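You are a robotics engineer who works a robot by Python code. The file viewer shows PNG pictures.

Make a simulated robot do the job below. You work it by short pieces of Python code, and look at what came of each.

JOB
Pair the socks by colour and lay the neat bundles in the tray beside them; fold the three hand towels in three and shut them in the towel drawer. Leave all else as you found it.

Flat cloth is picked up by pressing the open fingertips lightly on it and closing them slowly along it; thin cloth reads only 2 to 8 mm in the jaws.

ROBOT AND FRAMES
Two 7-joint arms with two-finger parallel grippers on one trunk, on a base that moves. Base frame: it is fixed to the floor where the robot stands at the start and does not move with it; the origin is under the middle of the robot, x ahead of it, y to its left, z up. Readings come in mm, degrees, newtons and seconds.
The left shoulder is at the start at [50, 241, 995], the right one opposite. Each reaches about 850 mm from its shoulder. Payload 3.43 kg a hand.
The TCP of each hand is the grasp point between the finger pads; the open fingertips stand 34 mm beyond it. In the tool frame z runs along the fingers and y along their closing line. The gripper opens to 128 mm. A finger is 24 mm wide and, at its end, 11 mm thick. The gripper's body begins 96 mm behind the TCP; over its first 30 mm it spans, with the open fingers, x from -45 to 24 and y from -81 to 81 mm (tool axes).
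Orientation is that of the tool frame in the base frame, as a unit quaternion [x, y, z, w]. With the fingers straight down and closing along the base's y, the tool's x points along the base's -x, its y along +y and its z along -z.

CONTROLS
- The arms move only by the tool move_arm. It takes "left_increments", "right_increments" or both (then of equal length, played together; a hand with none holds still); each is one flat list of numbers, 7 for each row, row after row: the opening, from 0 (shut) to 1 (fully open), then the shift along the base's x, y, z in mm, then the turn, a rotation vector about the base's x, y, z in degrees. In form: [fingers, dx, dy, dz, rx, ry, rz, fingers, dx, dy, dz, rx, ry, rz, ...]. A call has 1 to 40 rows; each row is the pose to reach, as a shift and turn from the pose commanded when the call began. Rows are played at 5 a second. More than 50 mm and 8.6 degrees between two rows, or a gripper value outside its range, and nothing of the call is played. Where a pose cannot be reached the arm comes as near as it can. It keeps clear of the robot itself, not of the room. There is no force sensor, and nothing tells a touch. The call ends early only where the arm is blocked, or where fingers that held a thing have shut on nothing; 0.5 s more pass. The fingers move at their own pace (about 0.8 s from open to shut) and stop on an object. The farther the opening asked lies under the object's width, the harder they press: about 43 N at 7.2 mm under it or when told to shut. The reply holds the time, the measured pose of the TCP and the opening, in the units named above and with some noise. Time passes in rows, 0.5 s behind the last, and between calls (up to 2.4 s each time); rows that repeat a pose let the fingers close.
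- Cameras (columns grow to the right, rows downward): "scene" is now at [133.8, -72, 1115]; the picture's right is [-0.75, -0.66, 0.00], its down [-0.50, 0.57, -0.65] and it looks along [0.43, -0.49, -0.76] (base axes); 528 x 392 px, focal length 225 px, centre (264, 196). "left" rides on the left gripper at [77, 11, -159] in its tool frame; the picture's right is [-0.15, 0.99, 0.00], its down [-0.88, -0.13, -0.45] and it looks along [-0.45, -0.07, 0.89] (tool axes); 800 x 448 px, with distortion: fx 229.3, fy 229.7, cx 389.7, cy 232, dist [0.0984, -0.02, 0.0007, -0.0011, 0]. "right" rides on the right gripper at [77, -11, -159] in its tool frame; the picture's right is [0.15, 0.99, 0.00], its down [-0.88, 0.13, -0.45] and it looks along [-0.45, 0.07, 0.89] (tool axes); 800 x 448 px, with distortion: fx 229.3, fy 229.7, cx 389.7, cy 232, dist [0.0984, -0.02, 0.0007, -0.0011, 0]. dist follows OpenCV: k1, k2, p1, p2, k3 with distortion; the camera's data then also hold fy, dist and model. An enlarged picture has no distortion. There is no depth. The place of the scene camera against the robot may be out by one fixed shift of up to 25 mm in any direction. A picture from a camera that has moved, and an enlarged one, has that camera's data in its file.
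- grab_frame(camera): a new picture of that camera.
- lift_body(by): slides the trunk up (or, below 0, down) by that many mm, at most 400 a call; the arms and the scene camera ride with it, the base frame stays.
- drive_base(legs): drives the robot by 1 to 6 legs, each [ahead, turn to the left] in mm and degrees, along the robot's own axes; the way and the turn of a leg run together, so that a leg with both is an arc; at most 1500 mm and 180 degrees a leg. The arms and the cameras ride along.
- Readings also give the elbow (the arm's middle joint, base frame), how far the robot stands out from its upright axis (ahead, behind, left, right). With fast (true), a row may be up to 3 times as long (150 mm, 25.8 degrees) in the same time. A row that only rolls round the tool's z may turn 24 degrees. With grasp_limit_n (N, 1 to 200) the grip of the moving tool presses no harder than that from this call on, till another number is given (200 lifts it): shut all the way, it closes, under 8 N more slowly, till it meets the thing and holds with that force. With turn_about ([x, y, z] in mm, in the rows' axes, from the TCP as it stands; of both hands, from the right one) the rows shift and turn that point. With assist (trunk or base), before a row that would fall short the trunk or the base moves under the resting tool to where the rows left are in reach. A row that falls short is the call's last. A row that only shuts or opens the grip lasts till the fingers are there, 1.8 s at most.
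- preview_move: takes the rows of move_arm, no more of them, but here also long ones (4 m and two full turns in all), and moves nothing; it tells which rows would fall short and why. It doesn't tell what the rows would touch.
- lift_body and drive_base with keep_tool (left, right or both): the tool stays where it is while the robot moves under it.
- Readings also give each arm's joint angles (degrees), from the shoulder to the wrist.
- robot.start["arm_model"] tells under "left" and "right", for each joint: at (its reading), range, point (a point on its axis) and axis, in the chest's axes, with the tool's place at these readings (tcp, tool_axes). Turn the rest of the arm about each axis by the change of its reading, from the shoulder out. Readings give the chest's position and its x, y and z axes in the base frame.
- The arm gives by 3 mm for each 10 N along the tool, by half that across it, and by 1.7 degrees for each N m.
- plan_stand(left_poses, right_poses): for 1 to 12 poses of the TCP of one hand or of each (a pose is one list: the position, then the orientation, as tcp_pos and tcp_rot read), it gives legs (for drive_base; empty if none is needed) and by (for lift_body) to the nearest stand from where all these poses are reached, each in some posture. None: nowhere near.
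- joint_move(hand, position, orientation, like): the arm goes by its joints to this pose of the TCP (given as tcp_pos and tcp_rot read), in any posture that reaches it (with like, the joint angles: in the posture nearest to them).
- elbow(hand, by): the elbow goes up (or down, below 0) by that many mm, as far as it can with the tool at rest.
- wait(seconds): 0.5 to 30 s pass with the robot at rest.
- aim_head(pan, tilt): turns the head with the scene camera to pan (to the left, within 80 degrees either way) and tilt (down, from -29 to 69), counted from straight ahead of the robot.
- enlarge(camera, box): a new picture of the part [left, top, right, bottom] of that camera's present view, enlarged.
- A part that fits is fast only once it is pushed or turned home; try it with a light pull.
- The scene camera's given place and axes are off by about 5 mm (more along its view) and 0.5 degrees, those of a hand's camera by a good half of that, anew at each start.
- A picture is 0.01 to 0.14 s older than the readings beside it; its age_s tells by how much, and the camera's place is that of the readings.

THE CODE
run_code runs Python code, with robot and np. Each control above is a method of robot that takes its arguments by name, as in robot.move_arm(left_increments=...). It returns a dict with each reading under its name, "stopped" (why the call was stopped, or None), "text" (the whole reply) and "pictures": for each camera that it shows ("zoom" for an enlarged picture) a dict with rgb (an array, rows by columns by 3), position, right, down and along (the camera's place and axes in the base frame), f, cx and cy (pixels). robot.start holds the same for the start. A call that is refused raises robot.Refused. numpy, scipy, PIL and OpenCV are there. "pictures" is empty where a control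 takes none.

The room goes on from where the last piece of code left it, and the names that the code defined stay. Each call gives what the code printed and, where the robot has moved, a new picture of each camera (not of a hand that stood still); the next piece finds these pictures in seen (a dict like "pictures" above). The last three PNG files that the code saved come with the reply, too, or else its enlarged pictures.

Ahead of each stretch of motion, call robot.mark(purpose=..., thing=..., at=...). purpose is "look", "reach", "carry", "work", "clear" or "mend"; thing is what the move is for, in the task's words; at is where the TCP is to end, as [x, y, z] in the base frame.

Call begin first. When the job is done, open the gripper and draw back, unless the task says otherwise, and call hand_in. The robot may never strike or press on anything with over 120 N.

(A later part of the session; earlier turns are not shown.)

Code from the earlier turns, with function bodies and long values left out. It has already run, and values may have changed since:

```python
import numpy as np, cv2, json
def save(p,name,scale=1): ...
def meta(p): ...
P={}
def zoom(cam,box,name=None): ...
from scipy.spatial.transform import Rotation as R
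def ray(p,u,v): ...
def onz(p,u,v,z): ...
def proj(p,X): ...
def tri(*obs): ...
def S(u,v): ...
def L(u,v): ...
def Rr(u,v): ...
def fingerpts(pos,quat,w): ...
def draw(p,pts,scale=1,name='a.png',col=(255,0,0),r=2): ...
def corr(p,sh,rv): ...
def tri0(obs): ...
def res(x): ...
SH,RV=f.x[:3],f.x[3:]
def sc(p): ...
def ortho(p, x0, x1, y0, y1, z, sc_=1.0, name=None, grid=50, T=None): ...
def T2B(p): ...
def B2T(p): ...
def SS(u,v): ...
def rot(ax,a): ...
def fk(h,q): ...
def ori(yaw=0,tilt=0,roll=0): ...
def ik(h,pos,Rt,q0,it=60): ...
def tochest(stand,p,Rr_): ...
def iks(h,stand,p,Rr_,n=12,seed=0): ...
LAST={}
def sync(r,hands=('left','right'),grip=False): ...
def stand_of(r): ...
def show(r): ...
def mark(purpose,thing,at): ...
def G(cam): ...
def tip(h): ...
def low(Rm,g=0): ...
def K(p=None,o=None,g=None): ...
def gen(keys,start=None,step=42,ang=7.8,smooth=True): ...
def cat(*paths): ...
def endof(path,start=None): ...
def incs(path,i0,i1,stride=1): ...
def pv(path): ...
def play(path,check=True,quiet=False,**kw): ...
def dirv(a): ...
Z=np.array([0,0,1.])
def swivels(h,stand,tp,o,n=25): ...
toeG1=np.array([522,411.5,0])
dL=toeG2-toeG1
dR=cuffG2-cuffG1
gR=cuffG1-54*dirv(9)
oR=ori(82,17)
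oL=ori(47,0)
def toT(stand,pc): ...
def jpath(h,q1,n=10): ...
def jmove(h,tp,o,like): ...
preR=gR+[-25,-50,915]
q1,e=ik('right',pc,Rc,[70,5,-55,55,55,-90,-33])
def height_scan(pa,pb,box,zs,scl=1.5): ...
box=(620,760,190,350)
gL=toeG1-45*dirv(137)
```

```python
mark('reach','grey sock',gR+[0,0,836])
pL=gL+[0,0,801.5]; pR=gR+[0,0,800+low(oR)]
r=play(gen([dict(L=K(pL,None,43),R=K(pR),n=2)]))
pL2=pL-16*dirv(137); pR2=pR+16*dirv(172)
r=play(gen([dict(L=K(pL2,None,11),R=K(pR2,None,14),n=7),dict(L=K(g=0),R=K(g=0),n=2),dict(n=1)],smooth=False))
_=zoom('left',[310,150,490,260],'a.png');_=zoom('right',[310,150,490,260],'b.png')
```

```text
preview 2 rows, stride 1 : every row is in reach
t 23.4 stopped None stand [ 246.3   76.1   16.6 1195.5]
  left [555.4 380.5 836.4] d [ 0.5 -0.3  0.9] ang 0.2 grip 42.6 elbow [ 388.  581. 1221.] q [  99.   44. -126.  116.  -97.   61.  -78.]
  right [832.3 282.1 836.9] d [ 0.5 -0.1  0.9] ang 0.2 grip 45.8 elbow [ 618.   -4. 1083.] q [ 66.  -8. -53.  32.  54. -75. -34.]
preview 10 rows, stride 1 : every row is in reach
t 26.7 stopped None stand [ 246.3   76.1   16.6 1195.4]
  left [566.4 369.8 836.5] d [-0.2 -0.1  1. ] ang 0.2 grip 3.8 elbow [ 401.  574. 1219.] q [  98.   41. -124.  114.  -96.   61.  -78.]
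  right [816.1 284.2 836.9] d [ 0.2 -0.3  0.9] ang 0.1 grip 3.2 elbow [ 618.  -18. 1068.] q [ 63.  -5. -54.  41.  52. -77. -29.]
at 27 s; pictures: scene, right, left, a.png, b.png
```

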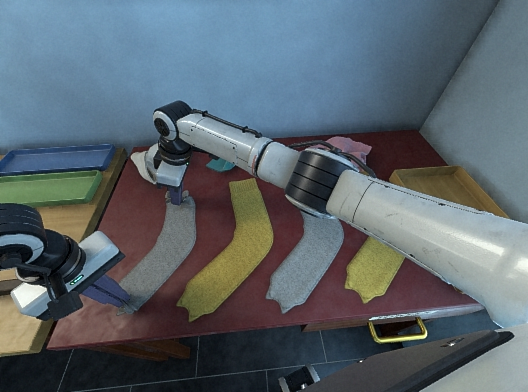

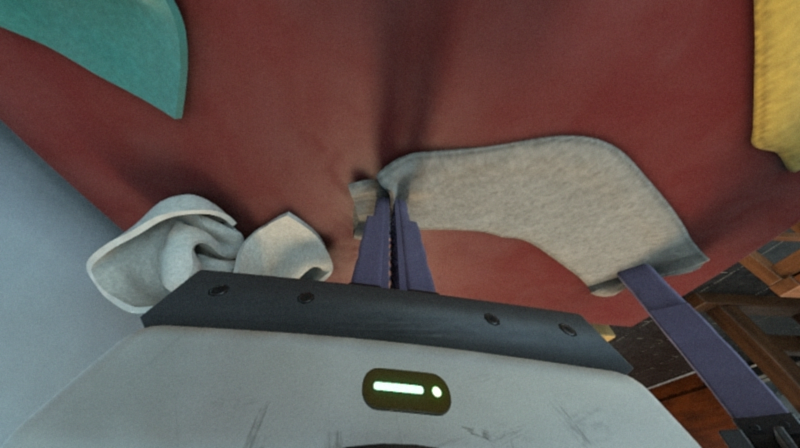

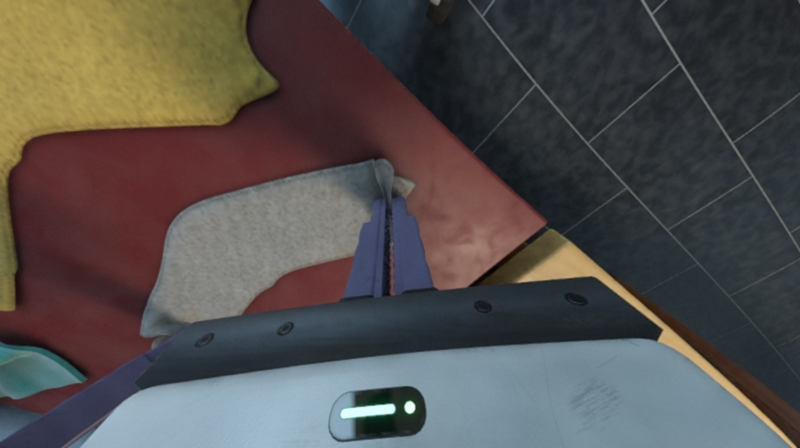

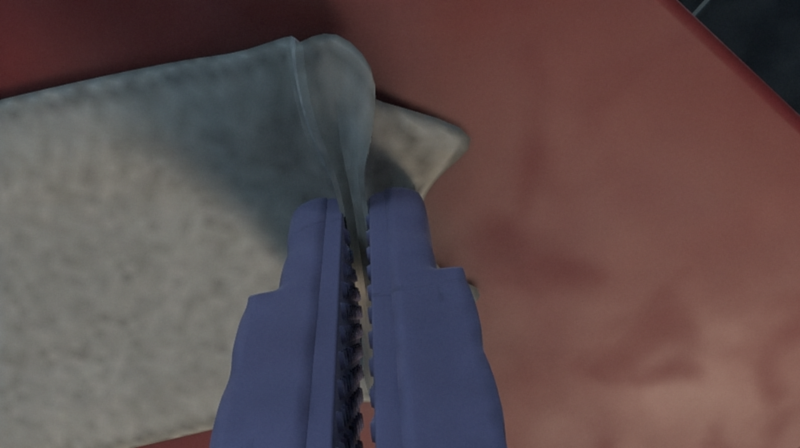

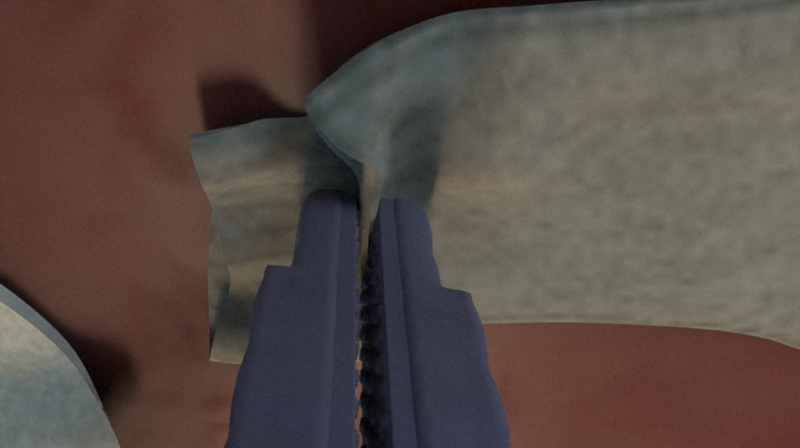

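```python
def remap(path,s_from,s_to):
    "poses meant for stand s_from, shown as they sit on the robot when it is at s_to"
    Rz=R.from_euler('z',s_to[2]-s_from[2],degrees=True); o1=np.array([s_from[0],s_from[1],s_from[3]]); o2=np.array([s_to[0],s_to[1],s_to[3]])
    return {h:[(Rz.apply(p-o1)+o2,Rz*Rm,g) for p,Rm,g in rows] for h,rows in path.items()}
def arc(st,d,a):
    h0=np.radians(st[2]); t=np.radians(a); ch=d if abs(t)<1e-6 else d*np.sin(t/2)/(t/2)
    return np.array([st[0]+ch*np.cos(h0+t/2),st[1]+ch*np.sin(h0+t/2),st[2]+a,st[3]])
st1=stand_of(LAST); st2=arc(st1,42,-27); print(st2)
fL=pL2+dL+[0,0,5]; fR=pR2+dR+[0,0,5]; print(fL,fR)
ch=(fR-fL); ch[2]=0; ch/=np.linalg.norm(ch); nr=np.array([ch[1],-ch[0],0]); print(nr)
for tl,ov in ((-18,100),(-25,100),(-25,70),(-18,60)):
    oL2=ori(47,tl); oR2=ori(82,5)
    stt={'left':(fL+nr*ov+[0,0,150],oL2,0),'right':(fR+nr*ov+[0,0,150],oR2,0)}
    lay=gen([dict(L=K(fL+nr*ov*np.cos(a_)+Z*110*np.cos(a_)**.0*np.cos(a_)),R=K(fR+nr*ov*np.cos(a_)+Z*110*np.cos(a_)),n=1) for a_ in np.radians([0,30,60,90])],start=stt)
    first=remap({h:[stt[h]] for h in stt},st2,st1)
    up=gen([dict(L=K(pL2+[0,-15,110]),R=K(pR2+[0,-15,110]),n=5),dict(L=K(*first['left'][0]),R=K(*first['right'][0]),n=8)])
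    print(tl,ov); pv(cat(up,remap(lay,st2,st1)))
```

```text
[ 287.9   78.4  -10.4 1195.4]
[568.6  11.9 806.5] [817.8 -70.7 808.5]
[-0.3 -0.9  0. ]
-18 100
preview 23 rows, stride 1 : every row is in reach
-25 100
preview 23 rows, stride 1 : every row is in reach
-25 70
preview 22 rows, stride 1 : every row is in reach
-18 60
preview 21 rows, stride 1 : every row is in reach
at 27 s; pictures: scene
```

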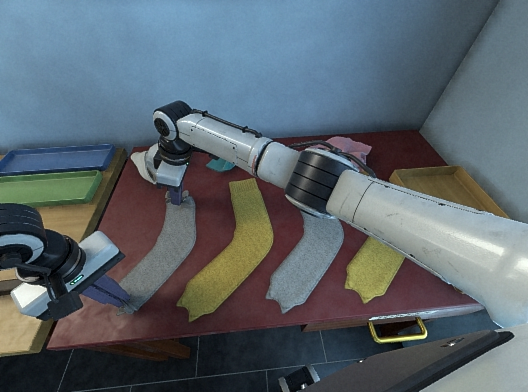

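```python
oL2=ori(47,-16); oR2=ori(82,8); ov=90
stt={'left':(fL+nr*ov+[0,0,155],oL2,0),'right':(fR+nr*ov+[0,0,155],oR2,0)}
first=remap({h:[stt[h]] for h in stt},st2,st1)
up=gen([dict(L=K(pL2+[-3,-12,70]),R=K(pR2+[-3,-12,70]),n=4),dict(L=K(pL2+[-8,-45,150]),R=K(pR2+[-8,-40,150]),n=4),dict(L=K(*first['left'][0]),R=K(*first['right'][0]),n=9)])
print([round(np.linalg.norm(a_[0]-b_[0])) for a_,b_ in zip(up['left'],up['right'])],np.linalg.norm(pL2-pR2))
mark('carry','grey sock onto its mate',fR+[0,0,34])
r=play(up)
```

```text
[262, 262, 262, 262, 262, 261, 261, 260, 260, 259, 258, 257, 256, 256, 256, 257, 259, 263] 261.87156988676855
preview 18 rows, stride 1 : every row is in reach
t 30.8 stopped None stand [ 246.2   76.1   16.6 1195.1]
  left [543.1  64.2 994.7] d [ 0.3 -0.1  0.5] ang 0.2 grip 3.8 elbow [ 501.  409. 1305.] q [ 112.    4. -104.  108.  -65.   59.  -28.]
  right [801.4  91.  997.2] d [0.1 0.6 0. ] ang 0.3 grip 3.0 elbow [ 666. -184. 1138.] q [  76.   28.  -61.   80.   79. -104.  -45.]
at 31 s; pictures: scene, right, left
```

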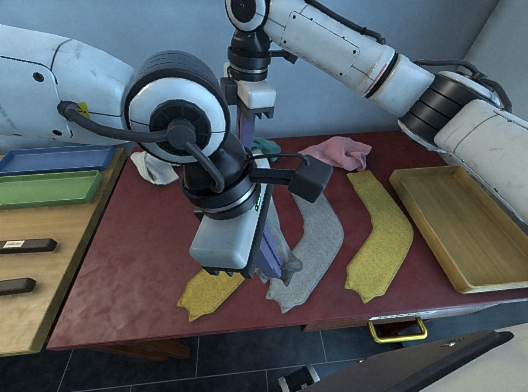

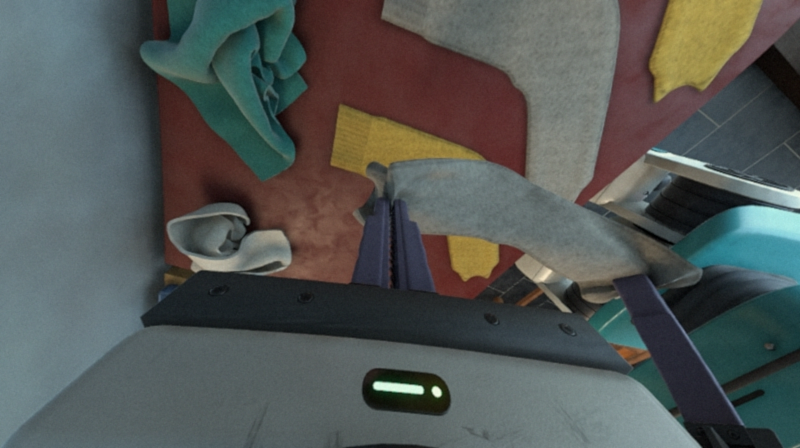

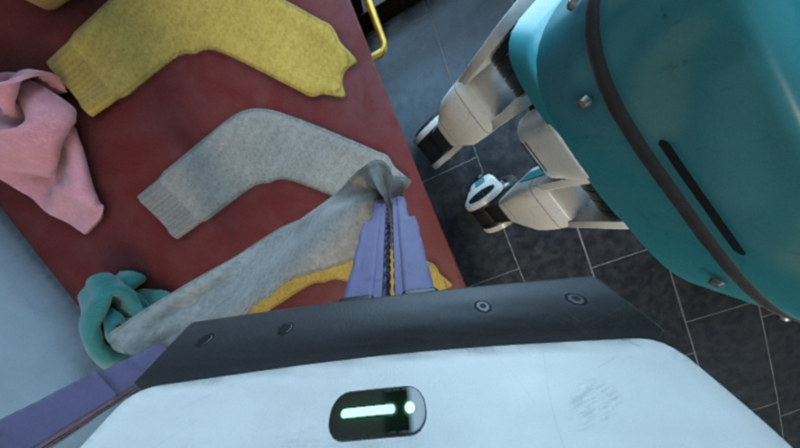

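```python
P['l5']=seen['left'];P['r5']=seen['right'];P['s6']=sc(seen['scene'])
def toR(st,p): return R.from_euler('z',-st[2],degrees=True).apply(np.array(p)-[st[0],st[1],0])
st=stand_of(LAST)
for u,v in [(418,140),(445,100),(480,55),(510,40),(560,150),(600,195),(470,195),(700,280)]:
    o,d=ray(P['l5'],u,v); print((u,v),[toR(st,B2T(onz(P['l5'],u,v,z))).round() for z in (450,700,800,900,1000)])
zl=zoom('left',[80,130,440,380],'a.png'); zr=zoom('right',[340,120,720,330],'b.png'); zs=sc(zoom('scene',[200,150,340,300],'c.png'))
for hx in [(505,168),(495,164),(520,176)]:
    o,d=ray(P['r5'],*hx)
    for z in (840,855,870,885,900):
        X=o+d*(z-o[2])/d[2]; print(hx,B2T(X),proj(P['l5'],X),proj(P['s6'],X))
```

```text
(418, 140) [array([ 131., -178.,  450.]), array([ 174., -156.,  700.]), array([ 191., -148.,  800.]), array([ 209., -139.,  900.]), array([ 226., -131., 1000.])]
(445, 100) [array([  12., -207.,  450.]), array([  96., -175.,  700.]), array([ 130., -163.,  800.]), array([ 164., -150.,  900.]), array([ 198., -138., 1000.])]
(480, 55) [array([-116., -228.,  450.]), array([  13., -189.,  700.]), array([  65., -173.,  800.]), array([ 116., -158.,  900.]), array([ 168., -142., 1000.])]
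(510, 40) [array([-188., -203.,  450.]), array([ -34., -173.,  700.]), array([  28., -161.,  800.]), array([  89., -149.,  900.]), array([ 151., -137., 1000.])]
(560, 150) [array([-141.,  106.,  450.]), array([ -3.,  29., 700.]), array([ 52.,  -2., 800.]), array([107., -33., 900.]), array([ 162.,  -64., 1000.])]
(600, 195) [array([-152.,  280.,  450.]), array([-10., 142., 700.]), array([ 46.,  87., 800.]), array([103.,  32., 900.]), array([ 160.,  -23., 1000.])]
(470, 195) [array([112.,  46., 450.]), array([162., -10., 700.]), array([182., -33., 800.]), array([202., -55., 900.]), array([ 222.,  -78., 1000.])]
(700, 280) [array([-217.,  659.,  450.]), array([-53., 390., 700.]), array([ 13., 282., 800.]), array([ 79., 174., 900.]), array([ 144.,   66., 1000.])]
(505, 168) [664.9  31.2 840. ] [308.4 221.5] [276.8 236. ]
(505, 168) [673.8  29.8 855. ] [298.  224.8] [277.2 229.3]
(505, 168) [682.7  28.3 870. ] [286.5 228.4] [277.6 222.4]
(505, 168) [691.5  26.9 885. ] [273.9 232.3] [277.9 215.4]
(505, 168) [700.4  25.5 900. ] [259.7 236.7] [278.3 208.2]
(495, 164) [679.9  32.9 840. ] [299.8 226.7] [275.3 230.5]
(495, 164) [688.1  31.4 855. ] [289.4 229.9] [275.7 224.1]
(495, 164) [696.2  29.9 870. ] [278.  233.4] [276.2 217.5]
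(495, 164) [704.4  28.4 885. ] [265.4 237.4] [276.6 210.8]
(495, 164) [712.5  26.9 900. ] [251.3 241.7] [277.1 204. ]
(520, 176) [639.9  30.7 840. ] [323.6 214.3] [278.4 245.7]
(520, 176) [650.   29.3 855. ] [313.1 217.6] [278.7 238.4]
(520, 176) [660.1  27.9 870. ] [301.6 221.3] [279. 231.]
(520, 176) [670.2  26.5 885. ] [288.8 225.3] [279.4 223.4]
(520, 176) [680.4  25.1 900. ] [274.6 229.8] [279.7 215.6]
at 34 s; pictures: a.png, b.png, c.png
```

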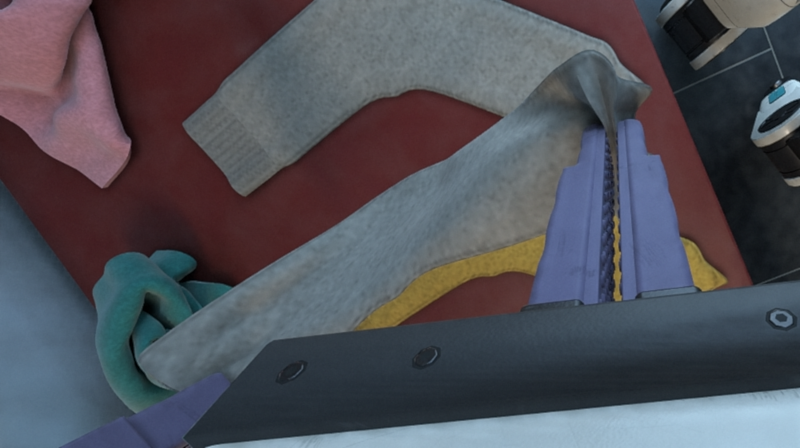

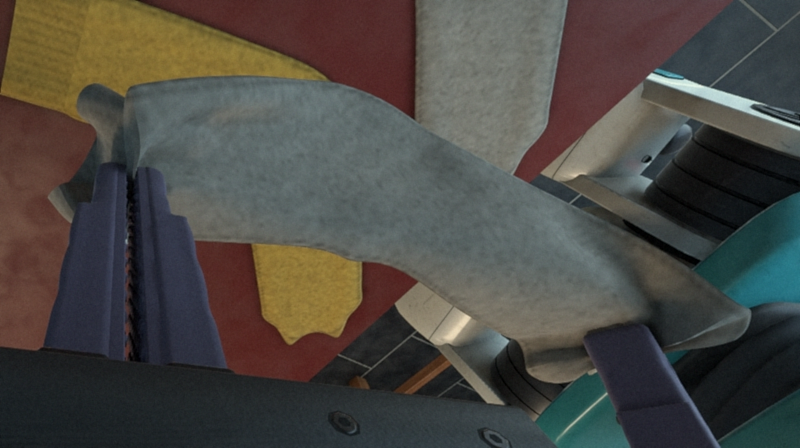

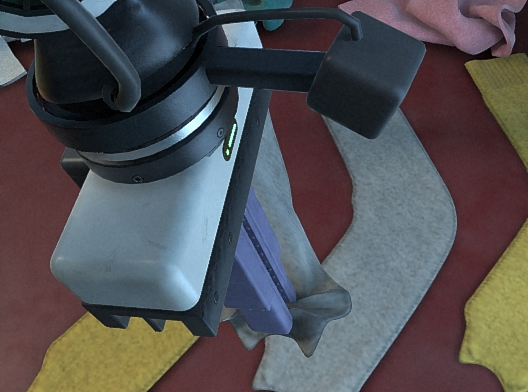

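```python
mark('carry','grey sock onto its mate',fR+[0,0,34])
r=robot.drive_base(legs=[[42,-27]]); sync(r); show(r); print(r['stands out'])
r=robot.aim_head(pan=8,tilt=52)
```

```text
t 35.8 stopped None stand [ 285.    79.3   -9.9 1195.1]
  left [547.6 -65.2 994.2] d [0. 0. 0.] ang 0.0 grip 3.8 elbow [ 665.  261. 1305.] q [ 112.    5. -104.  108.  -65.   58.  -27.]
  right [ 790.9 -158.1  996.8] d [0. 0. 0.] ang 0.0 grip 3.0 elbow [ 546. -343. 1137.] q [  76.   28.  -61.   80.   79. -104.  -44.]
[600.0, 280.0, 310.0, 440.0]
at 37 s; pictures: scene, right, left
```

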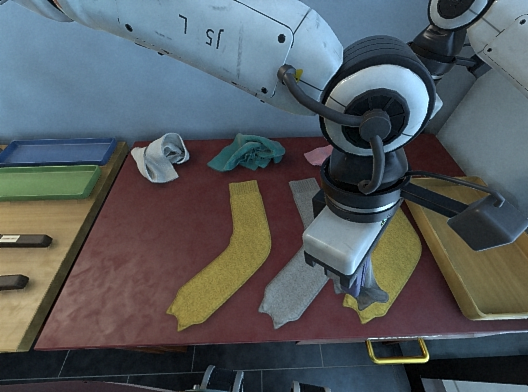

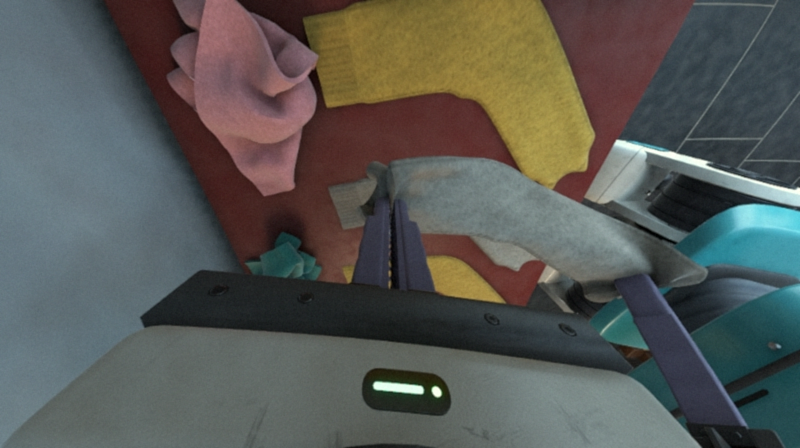

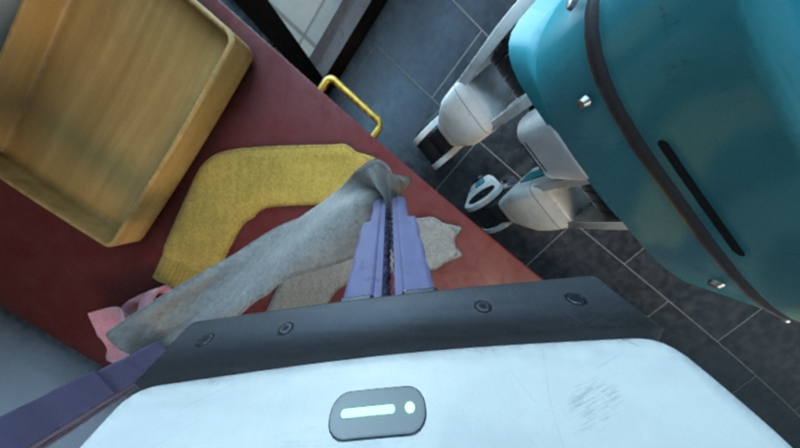

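```python
def sc(p,hd=None):
    hd=LAST['robot x, y, heading'][2] if hd is None else hd
    return corr(p,R.from_euler('z',hd,degrees=True).apply(SH),RV)
P['l6']=seen['left'];P['r6']=seen['right'];P['s7']=sc(seen['scene'])
print('scene vs r2z y1');height_scan(P['s7'],P['r2z'],(500,740,20,270),[805])
print('r6 vs r2z y2');height_scan(P['r6'],P['r2z'],(700,870,-330,-200),[805])
print('l6 vs r2z y2');height_scan(P['l6'],P['r2z'],(620,800,-330,-230),[805])
_=ortho(P['s7'],470,1120,-560,500,805,1.1,'a.png',T=T2B)
_=ortho(P['r6'],470,1120,-400,200,805,1.3,'b.png',T=T2B)
_=ortho(P['l6'],470,1120,-560,200,805,1.3,'c.png',T=T2B)
```

```text
scene vs r2z y1
805 du 3.8 dv -1.6 cc 0.84
r6 vs r2z y2
805 du -1.5 dv -2.3 cc 0.87
l6 vs r2z y2
805 du -0.0 dv 2.2 cc 0.98
at 37 s; pictures: a.png, b.png, c.png
```

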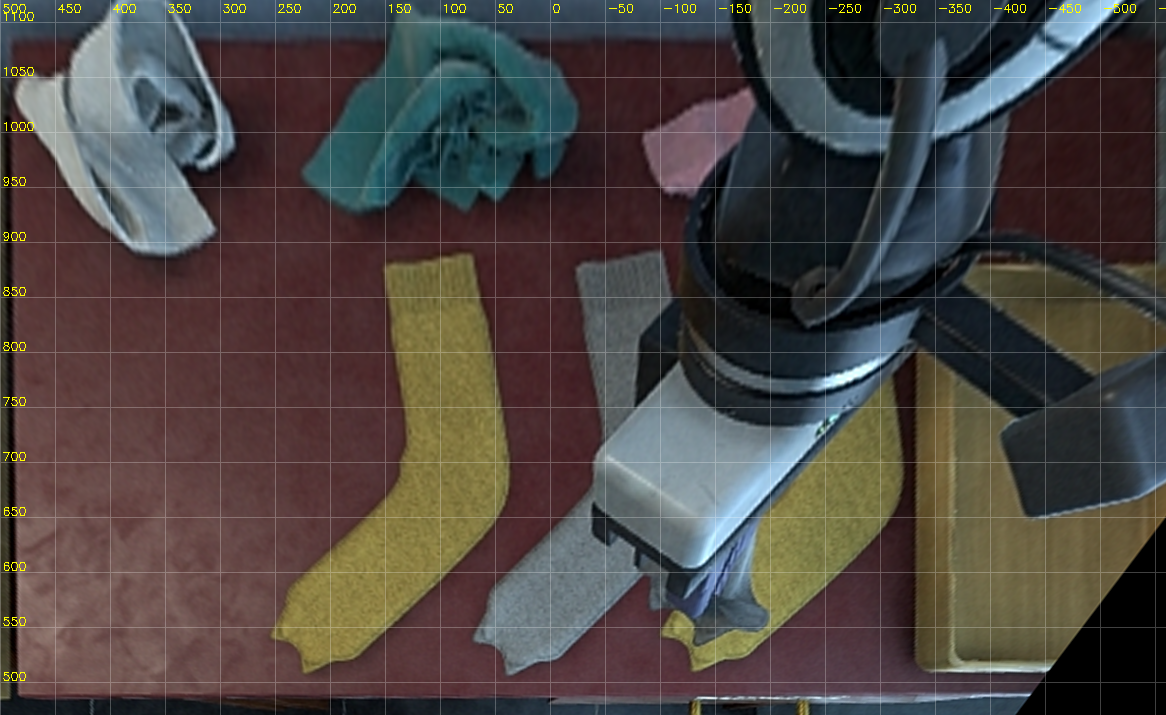

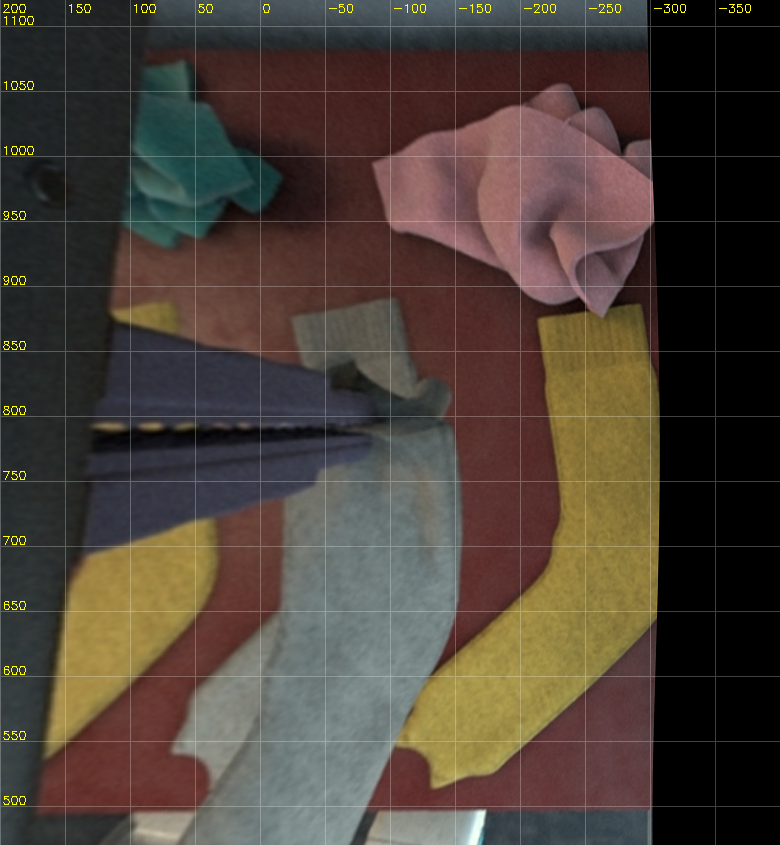

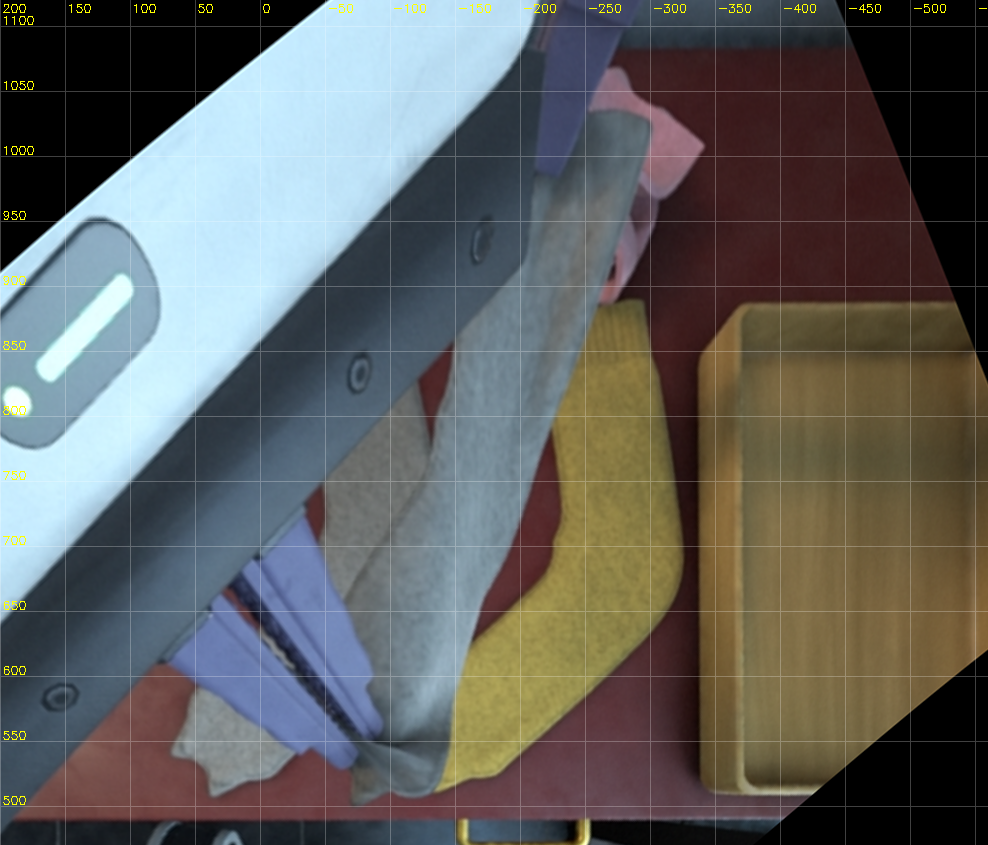

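```python
oL3=ori(47,-4); oR3=ori(82,5)
fL[2]=0; fR[2]=0
def laykeys(fL,fR,nr,oL3,oR3,zf=810):
    ks=[]
    for i,(h_,o_) in enumerate([(92,56),(65,27),(35,9),(0,0)]):
        ks.append(dict(L=K(fL+nr*o_+Z*(zf+h_),oL3 if i==3 else None),R=K(fR+nr*o_+Z*(zf+h_),oR3 if i==3 else None),n=3))
    return ks
path=gen(laykeys(fL,fR,nr,oL3,oR3))
r=play(path)
_=zoom('right',[280,100,600,300],'a.png');_=zoom('left',[150,100,500,330],'b.png')
P['s8']=sc(G('scene'));_=ortho(P['s8'],470,960,-350,300,808,1.6,'c.png',T=T2B)
```

```text
preview 12 rows, stride 1 : every row is in reach
t 40.0 stopped None stand [ 285.    79.3   -9.9 1195.5]
  left [570.6  13.1 844.2] d [ 0.3 -0.5  0.3] ang 0.1 grip 3.8 elbow [ 677.  249. 1256.] q [ 103.    2. -124.  114.  -89.   50.  -16.]
  right [817.3 -74.  843.9] d [-0.1 -0.4  0. ] ang 0.3 grip 3.0 elbow [ 566. -265. 1076.] q [ 66.  12. -70.  64.  66. -88. -44.]
at 40 s; pictures: scene, right, left, a.png, b.png, c.png
```

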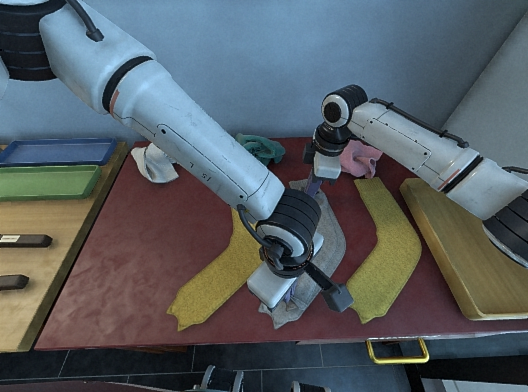

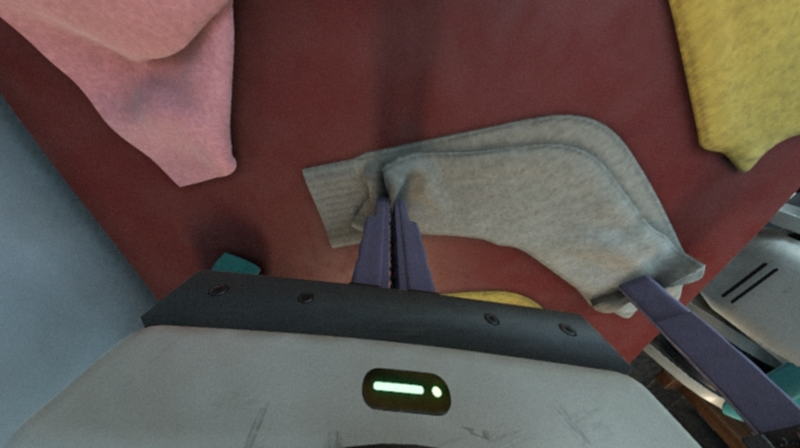

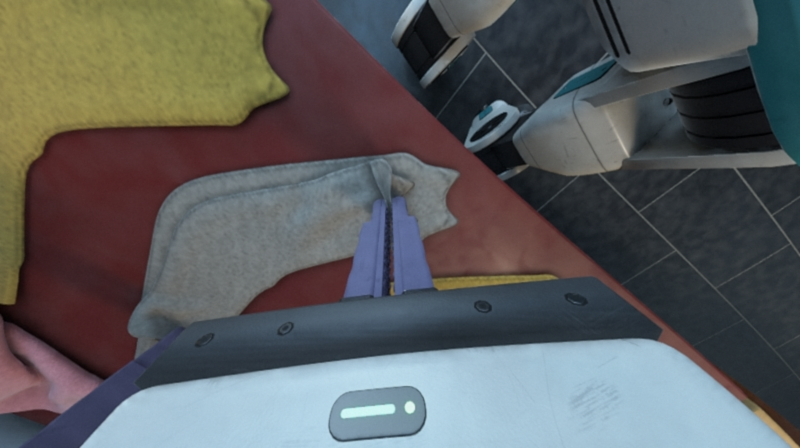

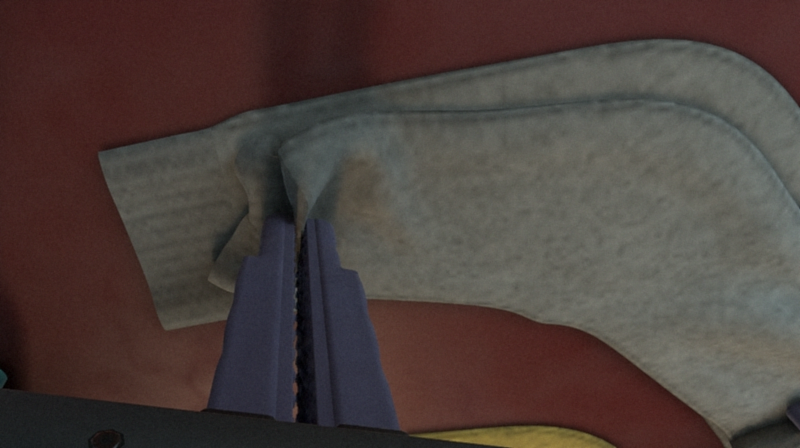

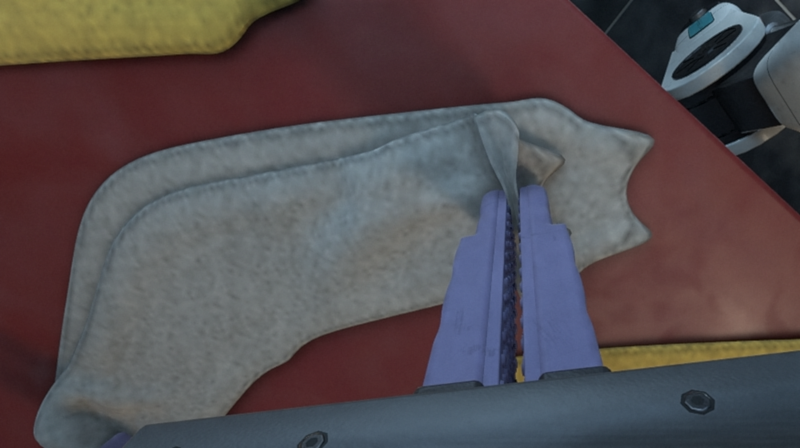

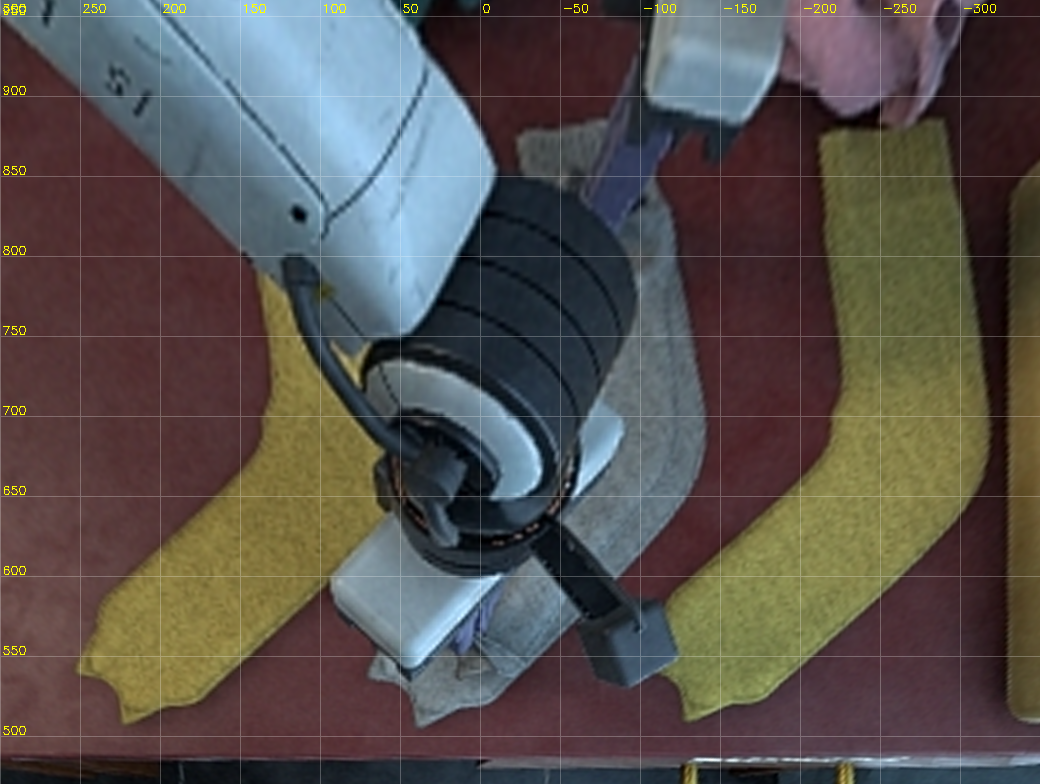

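```python
mark('carry','grey sock onto its mate',fR+[0,0,842])
a1=fL+ch*6+nr*5; b1=fR-ch*6+nr*5
r=play(gen([dict(L=K(a1+Z*818),R=K(b1+Z*822),n=2),dict(L=K(a1+Z*809),R=K(b1+Z*810),n=2)]))
_=zoom('right',[280,100,600,300],'a.png');_=zoom('left',[150,100,500,330],'b.png')
```

```text
preview 4 rows, stride 1 : every row is in reach
t 41.3 stopped None stand [ 285.    79.3   -9.9 1195.5]
  left [574.6   6.4 843.2] d [ 0.2 -0.6  0.3] ang 0.1 grip 3.8 elbow [ 677.  246. 1253.] q [ 103.    2. -124.  112.  -88.   50.  -18.]
  right [810.3 -77.1 844.6] d [ 0.1 -0.6  0.7] ang 0.4 grip 3.0 elbow [ 562. -272. 1074.] q [ 65.  14. -70.  67.  66. -89. -43.]
at 41 s; pictures: scene, right, left, a.png, b.png
```

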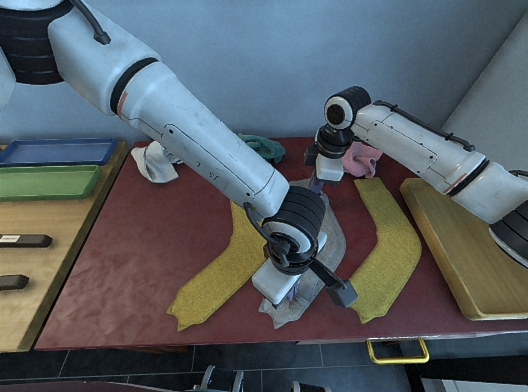

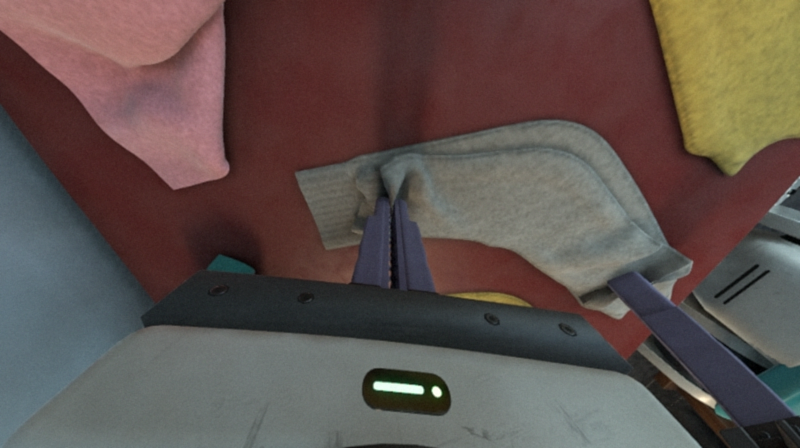

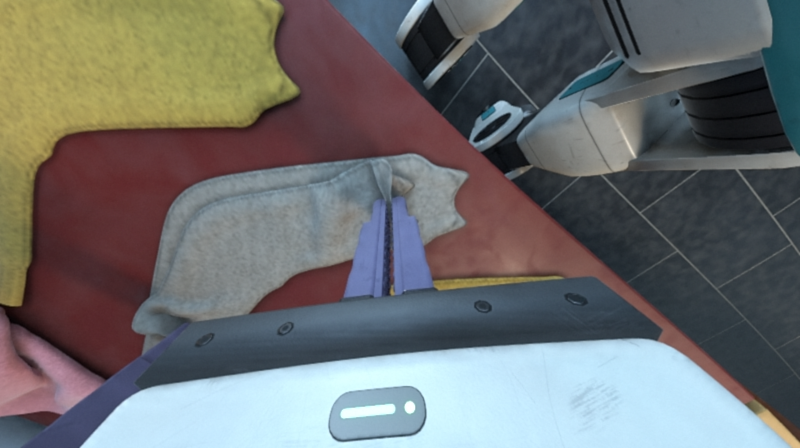

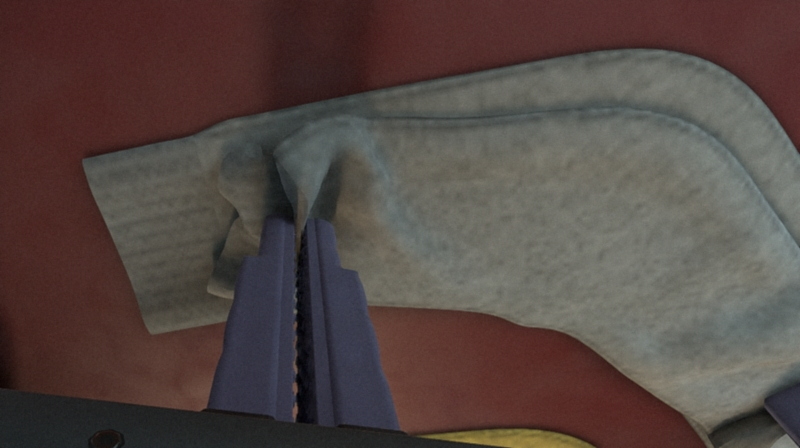

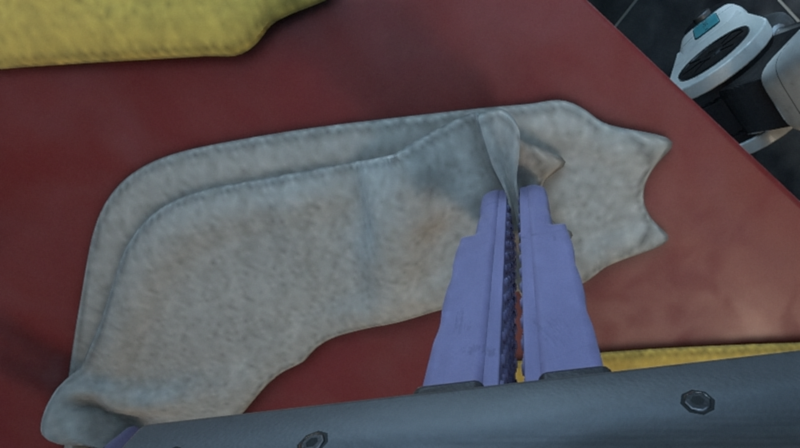

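```python
mark('mend','grey sock onto its mate',fR+[0,0,842])
fL2=fL+ch*2; fR2=fR-ch*2
ks=[dict(L=K(fL2+nr*40+Z*880,oL2),R=K(fR2+nr*40+Z*880),n=3),dict(L=K(fL2+nr*78+Z*920),R=K(fR2+nr*78+Z*920),n=3)]
for i,(h_,o_) in enumerate([(88,80),(62,50),(33,22),(0,0)]):
    ks.append(dict(L=K(fL2+nr*o_+Z*(811+h_),oL3 if i==3 else (oL2 if i==1 else None)),R=K(fR2+nr*o_+Z*(811+h_)),n=3))
r=play(gen(ks))
_=zoom('right',[280,100,600,300],'a.png');_=zoom('left',[150,100,500,330],'b.png')
```

```text
preview 18 rows, stride 1 : every row is in reach
t 45.4 stopped None stand [ 285.    79.3   -9.9 1194.9]
  left [572.7  12.6 845.1] d [ 0.6 -0.4  0.2] ang 0.2 grip 3.8 elbow [ 677.  249. 1258.] q [ 104.    2. -124.  114.  -88.   50.  -17.]
  right [814.8 -73.  845. ] d [-0.7 -0.   0.1] ang 0.3 grip 3.0 elbow [ 564. -266. 1075.] q [ 66.  12. -70.  66.  66. -89. -44.]
at 46 s; pictures: scene, right, left, a.png, b.png
```

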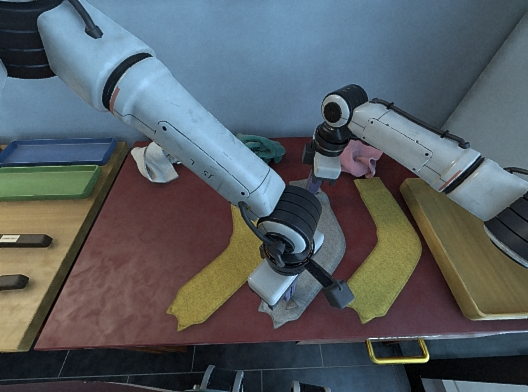

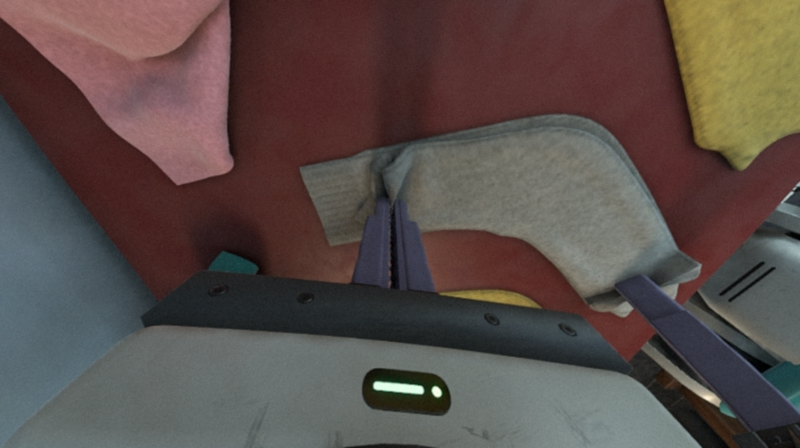

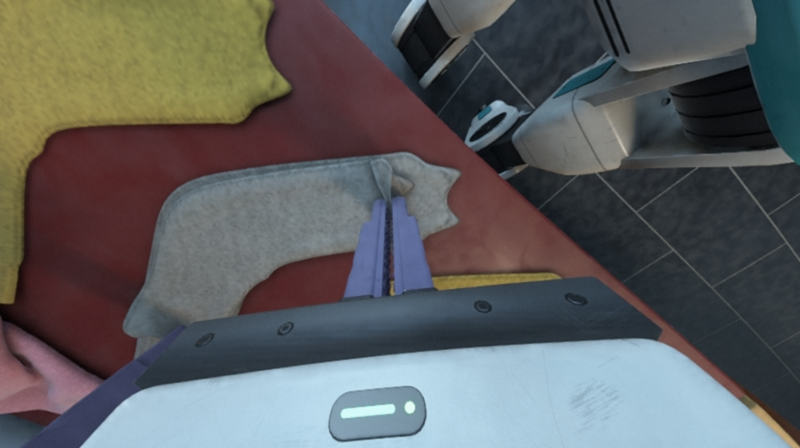

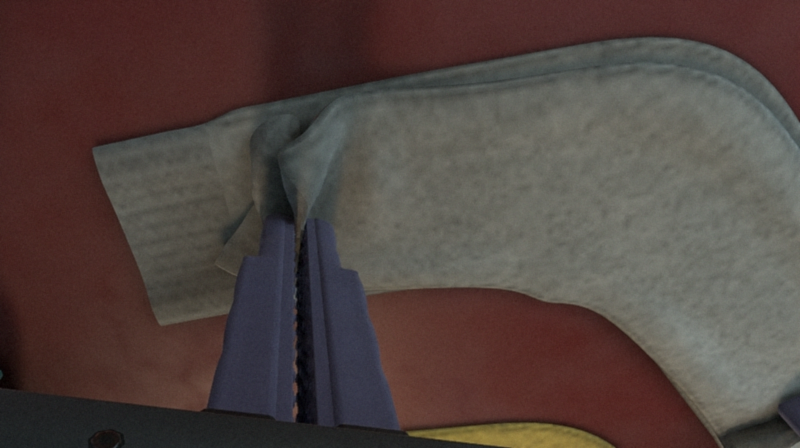

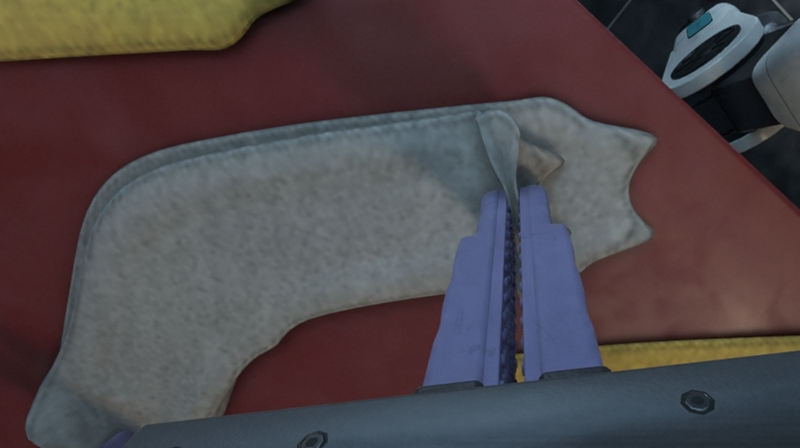

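```python
mark('work','smooth the grey sock ends',fR+[20,0,842])
a1=fL2+Z*807; b1=fR2+Z*807.5
r=play(gen([dict(L=K(a1,ori(47,0)),R=K(b1,ori(90,3)),n=2),dict(L=K(a1+20*dirv(137),None,44),R=K(b1+22*dirv(5),None,48),n=7)],smooth=False))
_=zoom('right',[280,100,600,300],'a.png');_=zoom('left',[250,100,500,300],'b.png')
```

```text
preview 9 rows, stride 1 : every row is in reach
t 47.7 stopped None stand [ 285.1   79.3   -9.9 1194.8]
  left [556.2  24.7 841.2] d [ 0.3 -0.2  0.2] ang 0.2 grip 43.8 elbow [ 671.  231. 1264.] q [ 105.   -1. -125.  117.  -92.   52.   -9.]
  right [838.3 -70.2 841.5] d [ 0.4 -0.2  0. ] ang 0.3 grip 48.0 elbow [ 579. -234. 1087.] q [ 68.   6. -71.  53.  66. -88. -56.]
at 48 s; pictures: scene, right, left, a.png, b.png
```

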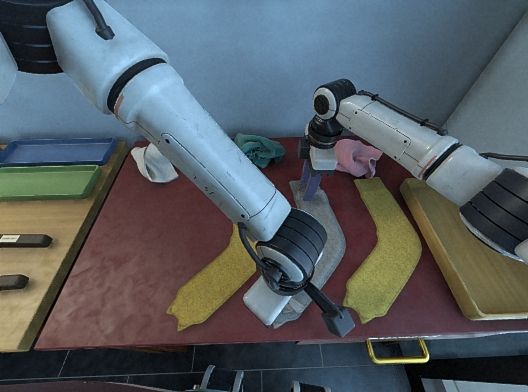

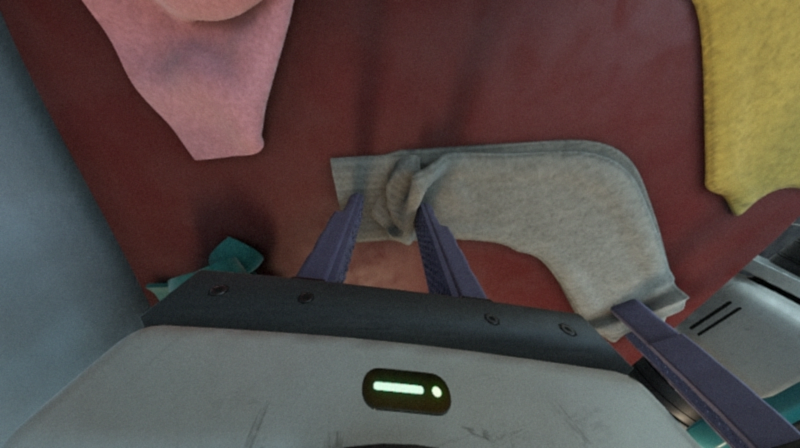

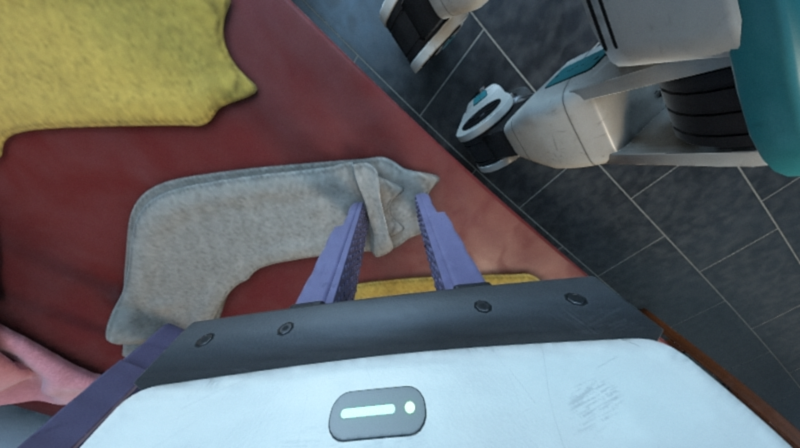

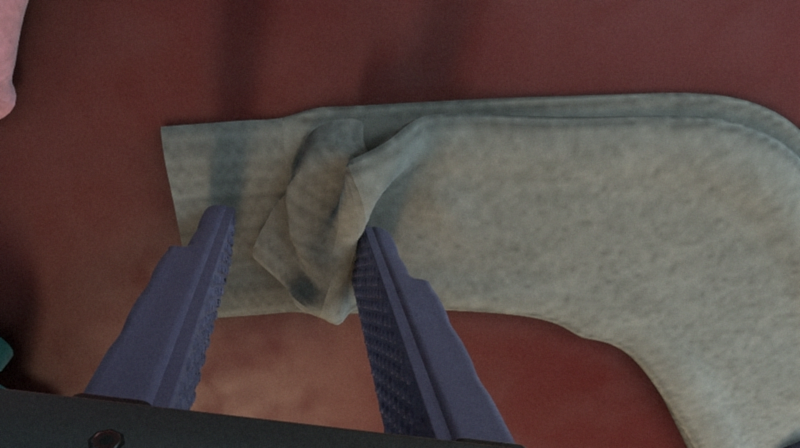

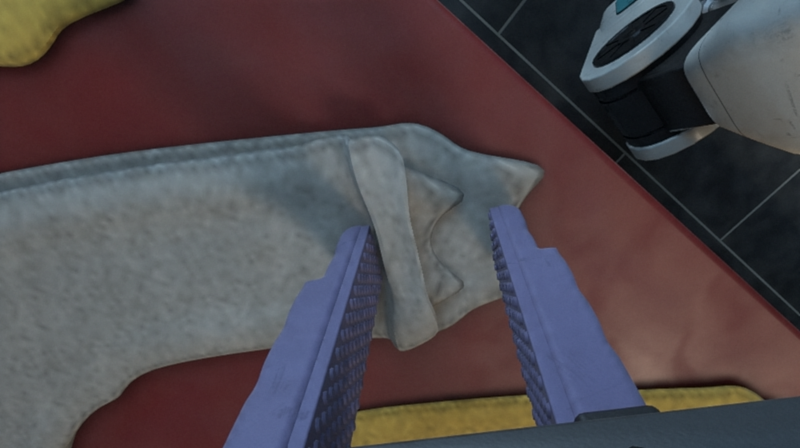

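```python
mark('mend','smooth the grey sock ends',fR+[30,0,838])
a0=fL2.copy(); b0=fR2.copy(); a0[2]=0; b0[2]=0; eL=dirv(137); eR=dirv(5)
r=play(gen([dict(L=K(a0+13*eL+Z*816,None,30),R=K(b0+14*eR+Z*822,None,32),n=2),dict(L=K(a0+4.5*eL+Z*816,None,13),R=K(b0+5*eR+Z*822,None,14),n=3),dict(n=1),
 dict(L=K(a0+4.5*eL+Z*803.5),R=K(b0+5*eR+Z*804),n=3)],smooth=False))
_=zoom('right',[320,120,480,260],'a.png');_=zoom('left',[320,130,480,270],'b.png')
```

```text
preview 9 rows, stride 1 : every row is in reach
t 50.5 stopped None stand [ 285.    79.3   -9.9 1195.5]
  left [566.8  14.1 838.6] d [-0.4 -0.3  1.1] ang 0.1 grip 12.8 elbow [ 672.  228. 1259.] q [ 104.   -2. -125.  114.  -91.   52.  -12.]
  right [820.8 -72.1 838.8] d [-0.1 -0.7  0.8] ang 0.4 grip 14.2 elbow [ 572. -253. 1082.] q [ 67.  10. -72.  61.  66. -88. -52.]
at 51 s; pictures: scene, right, left, a.png, b.png
```

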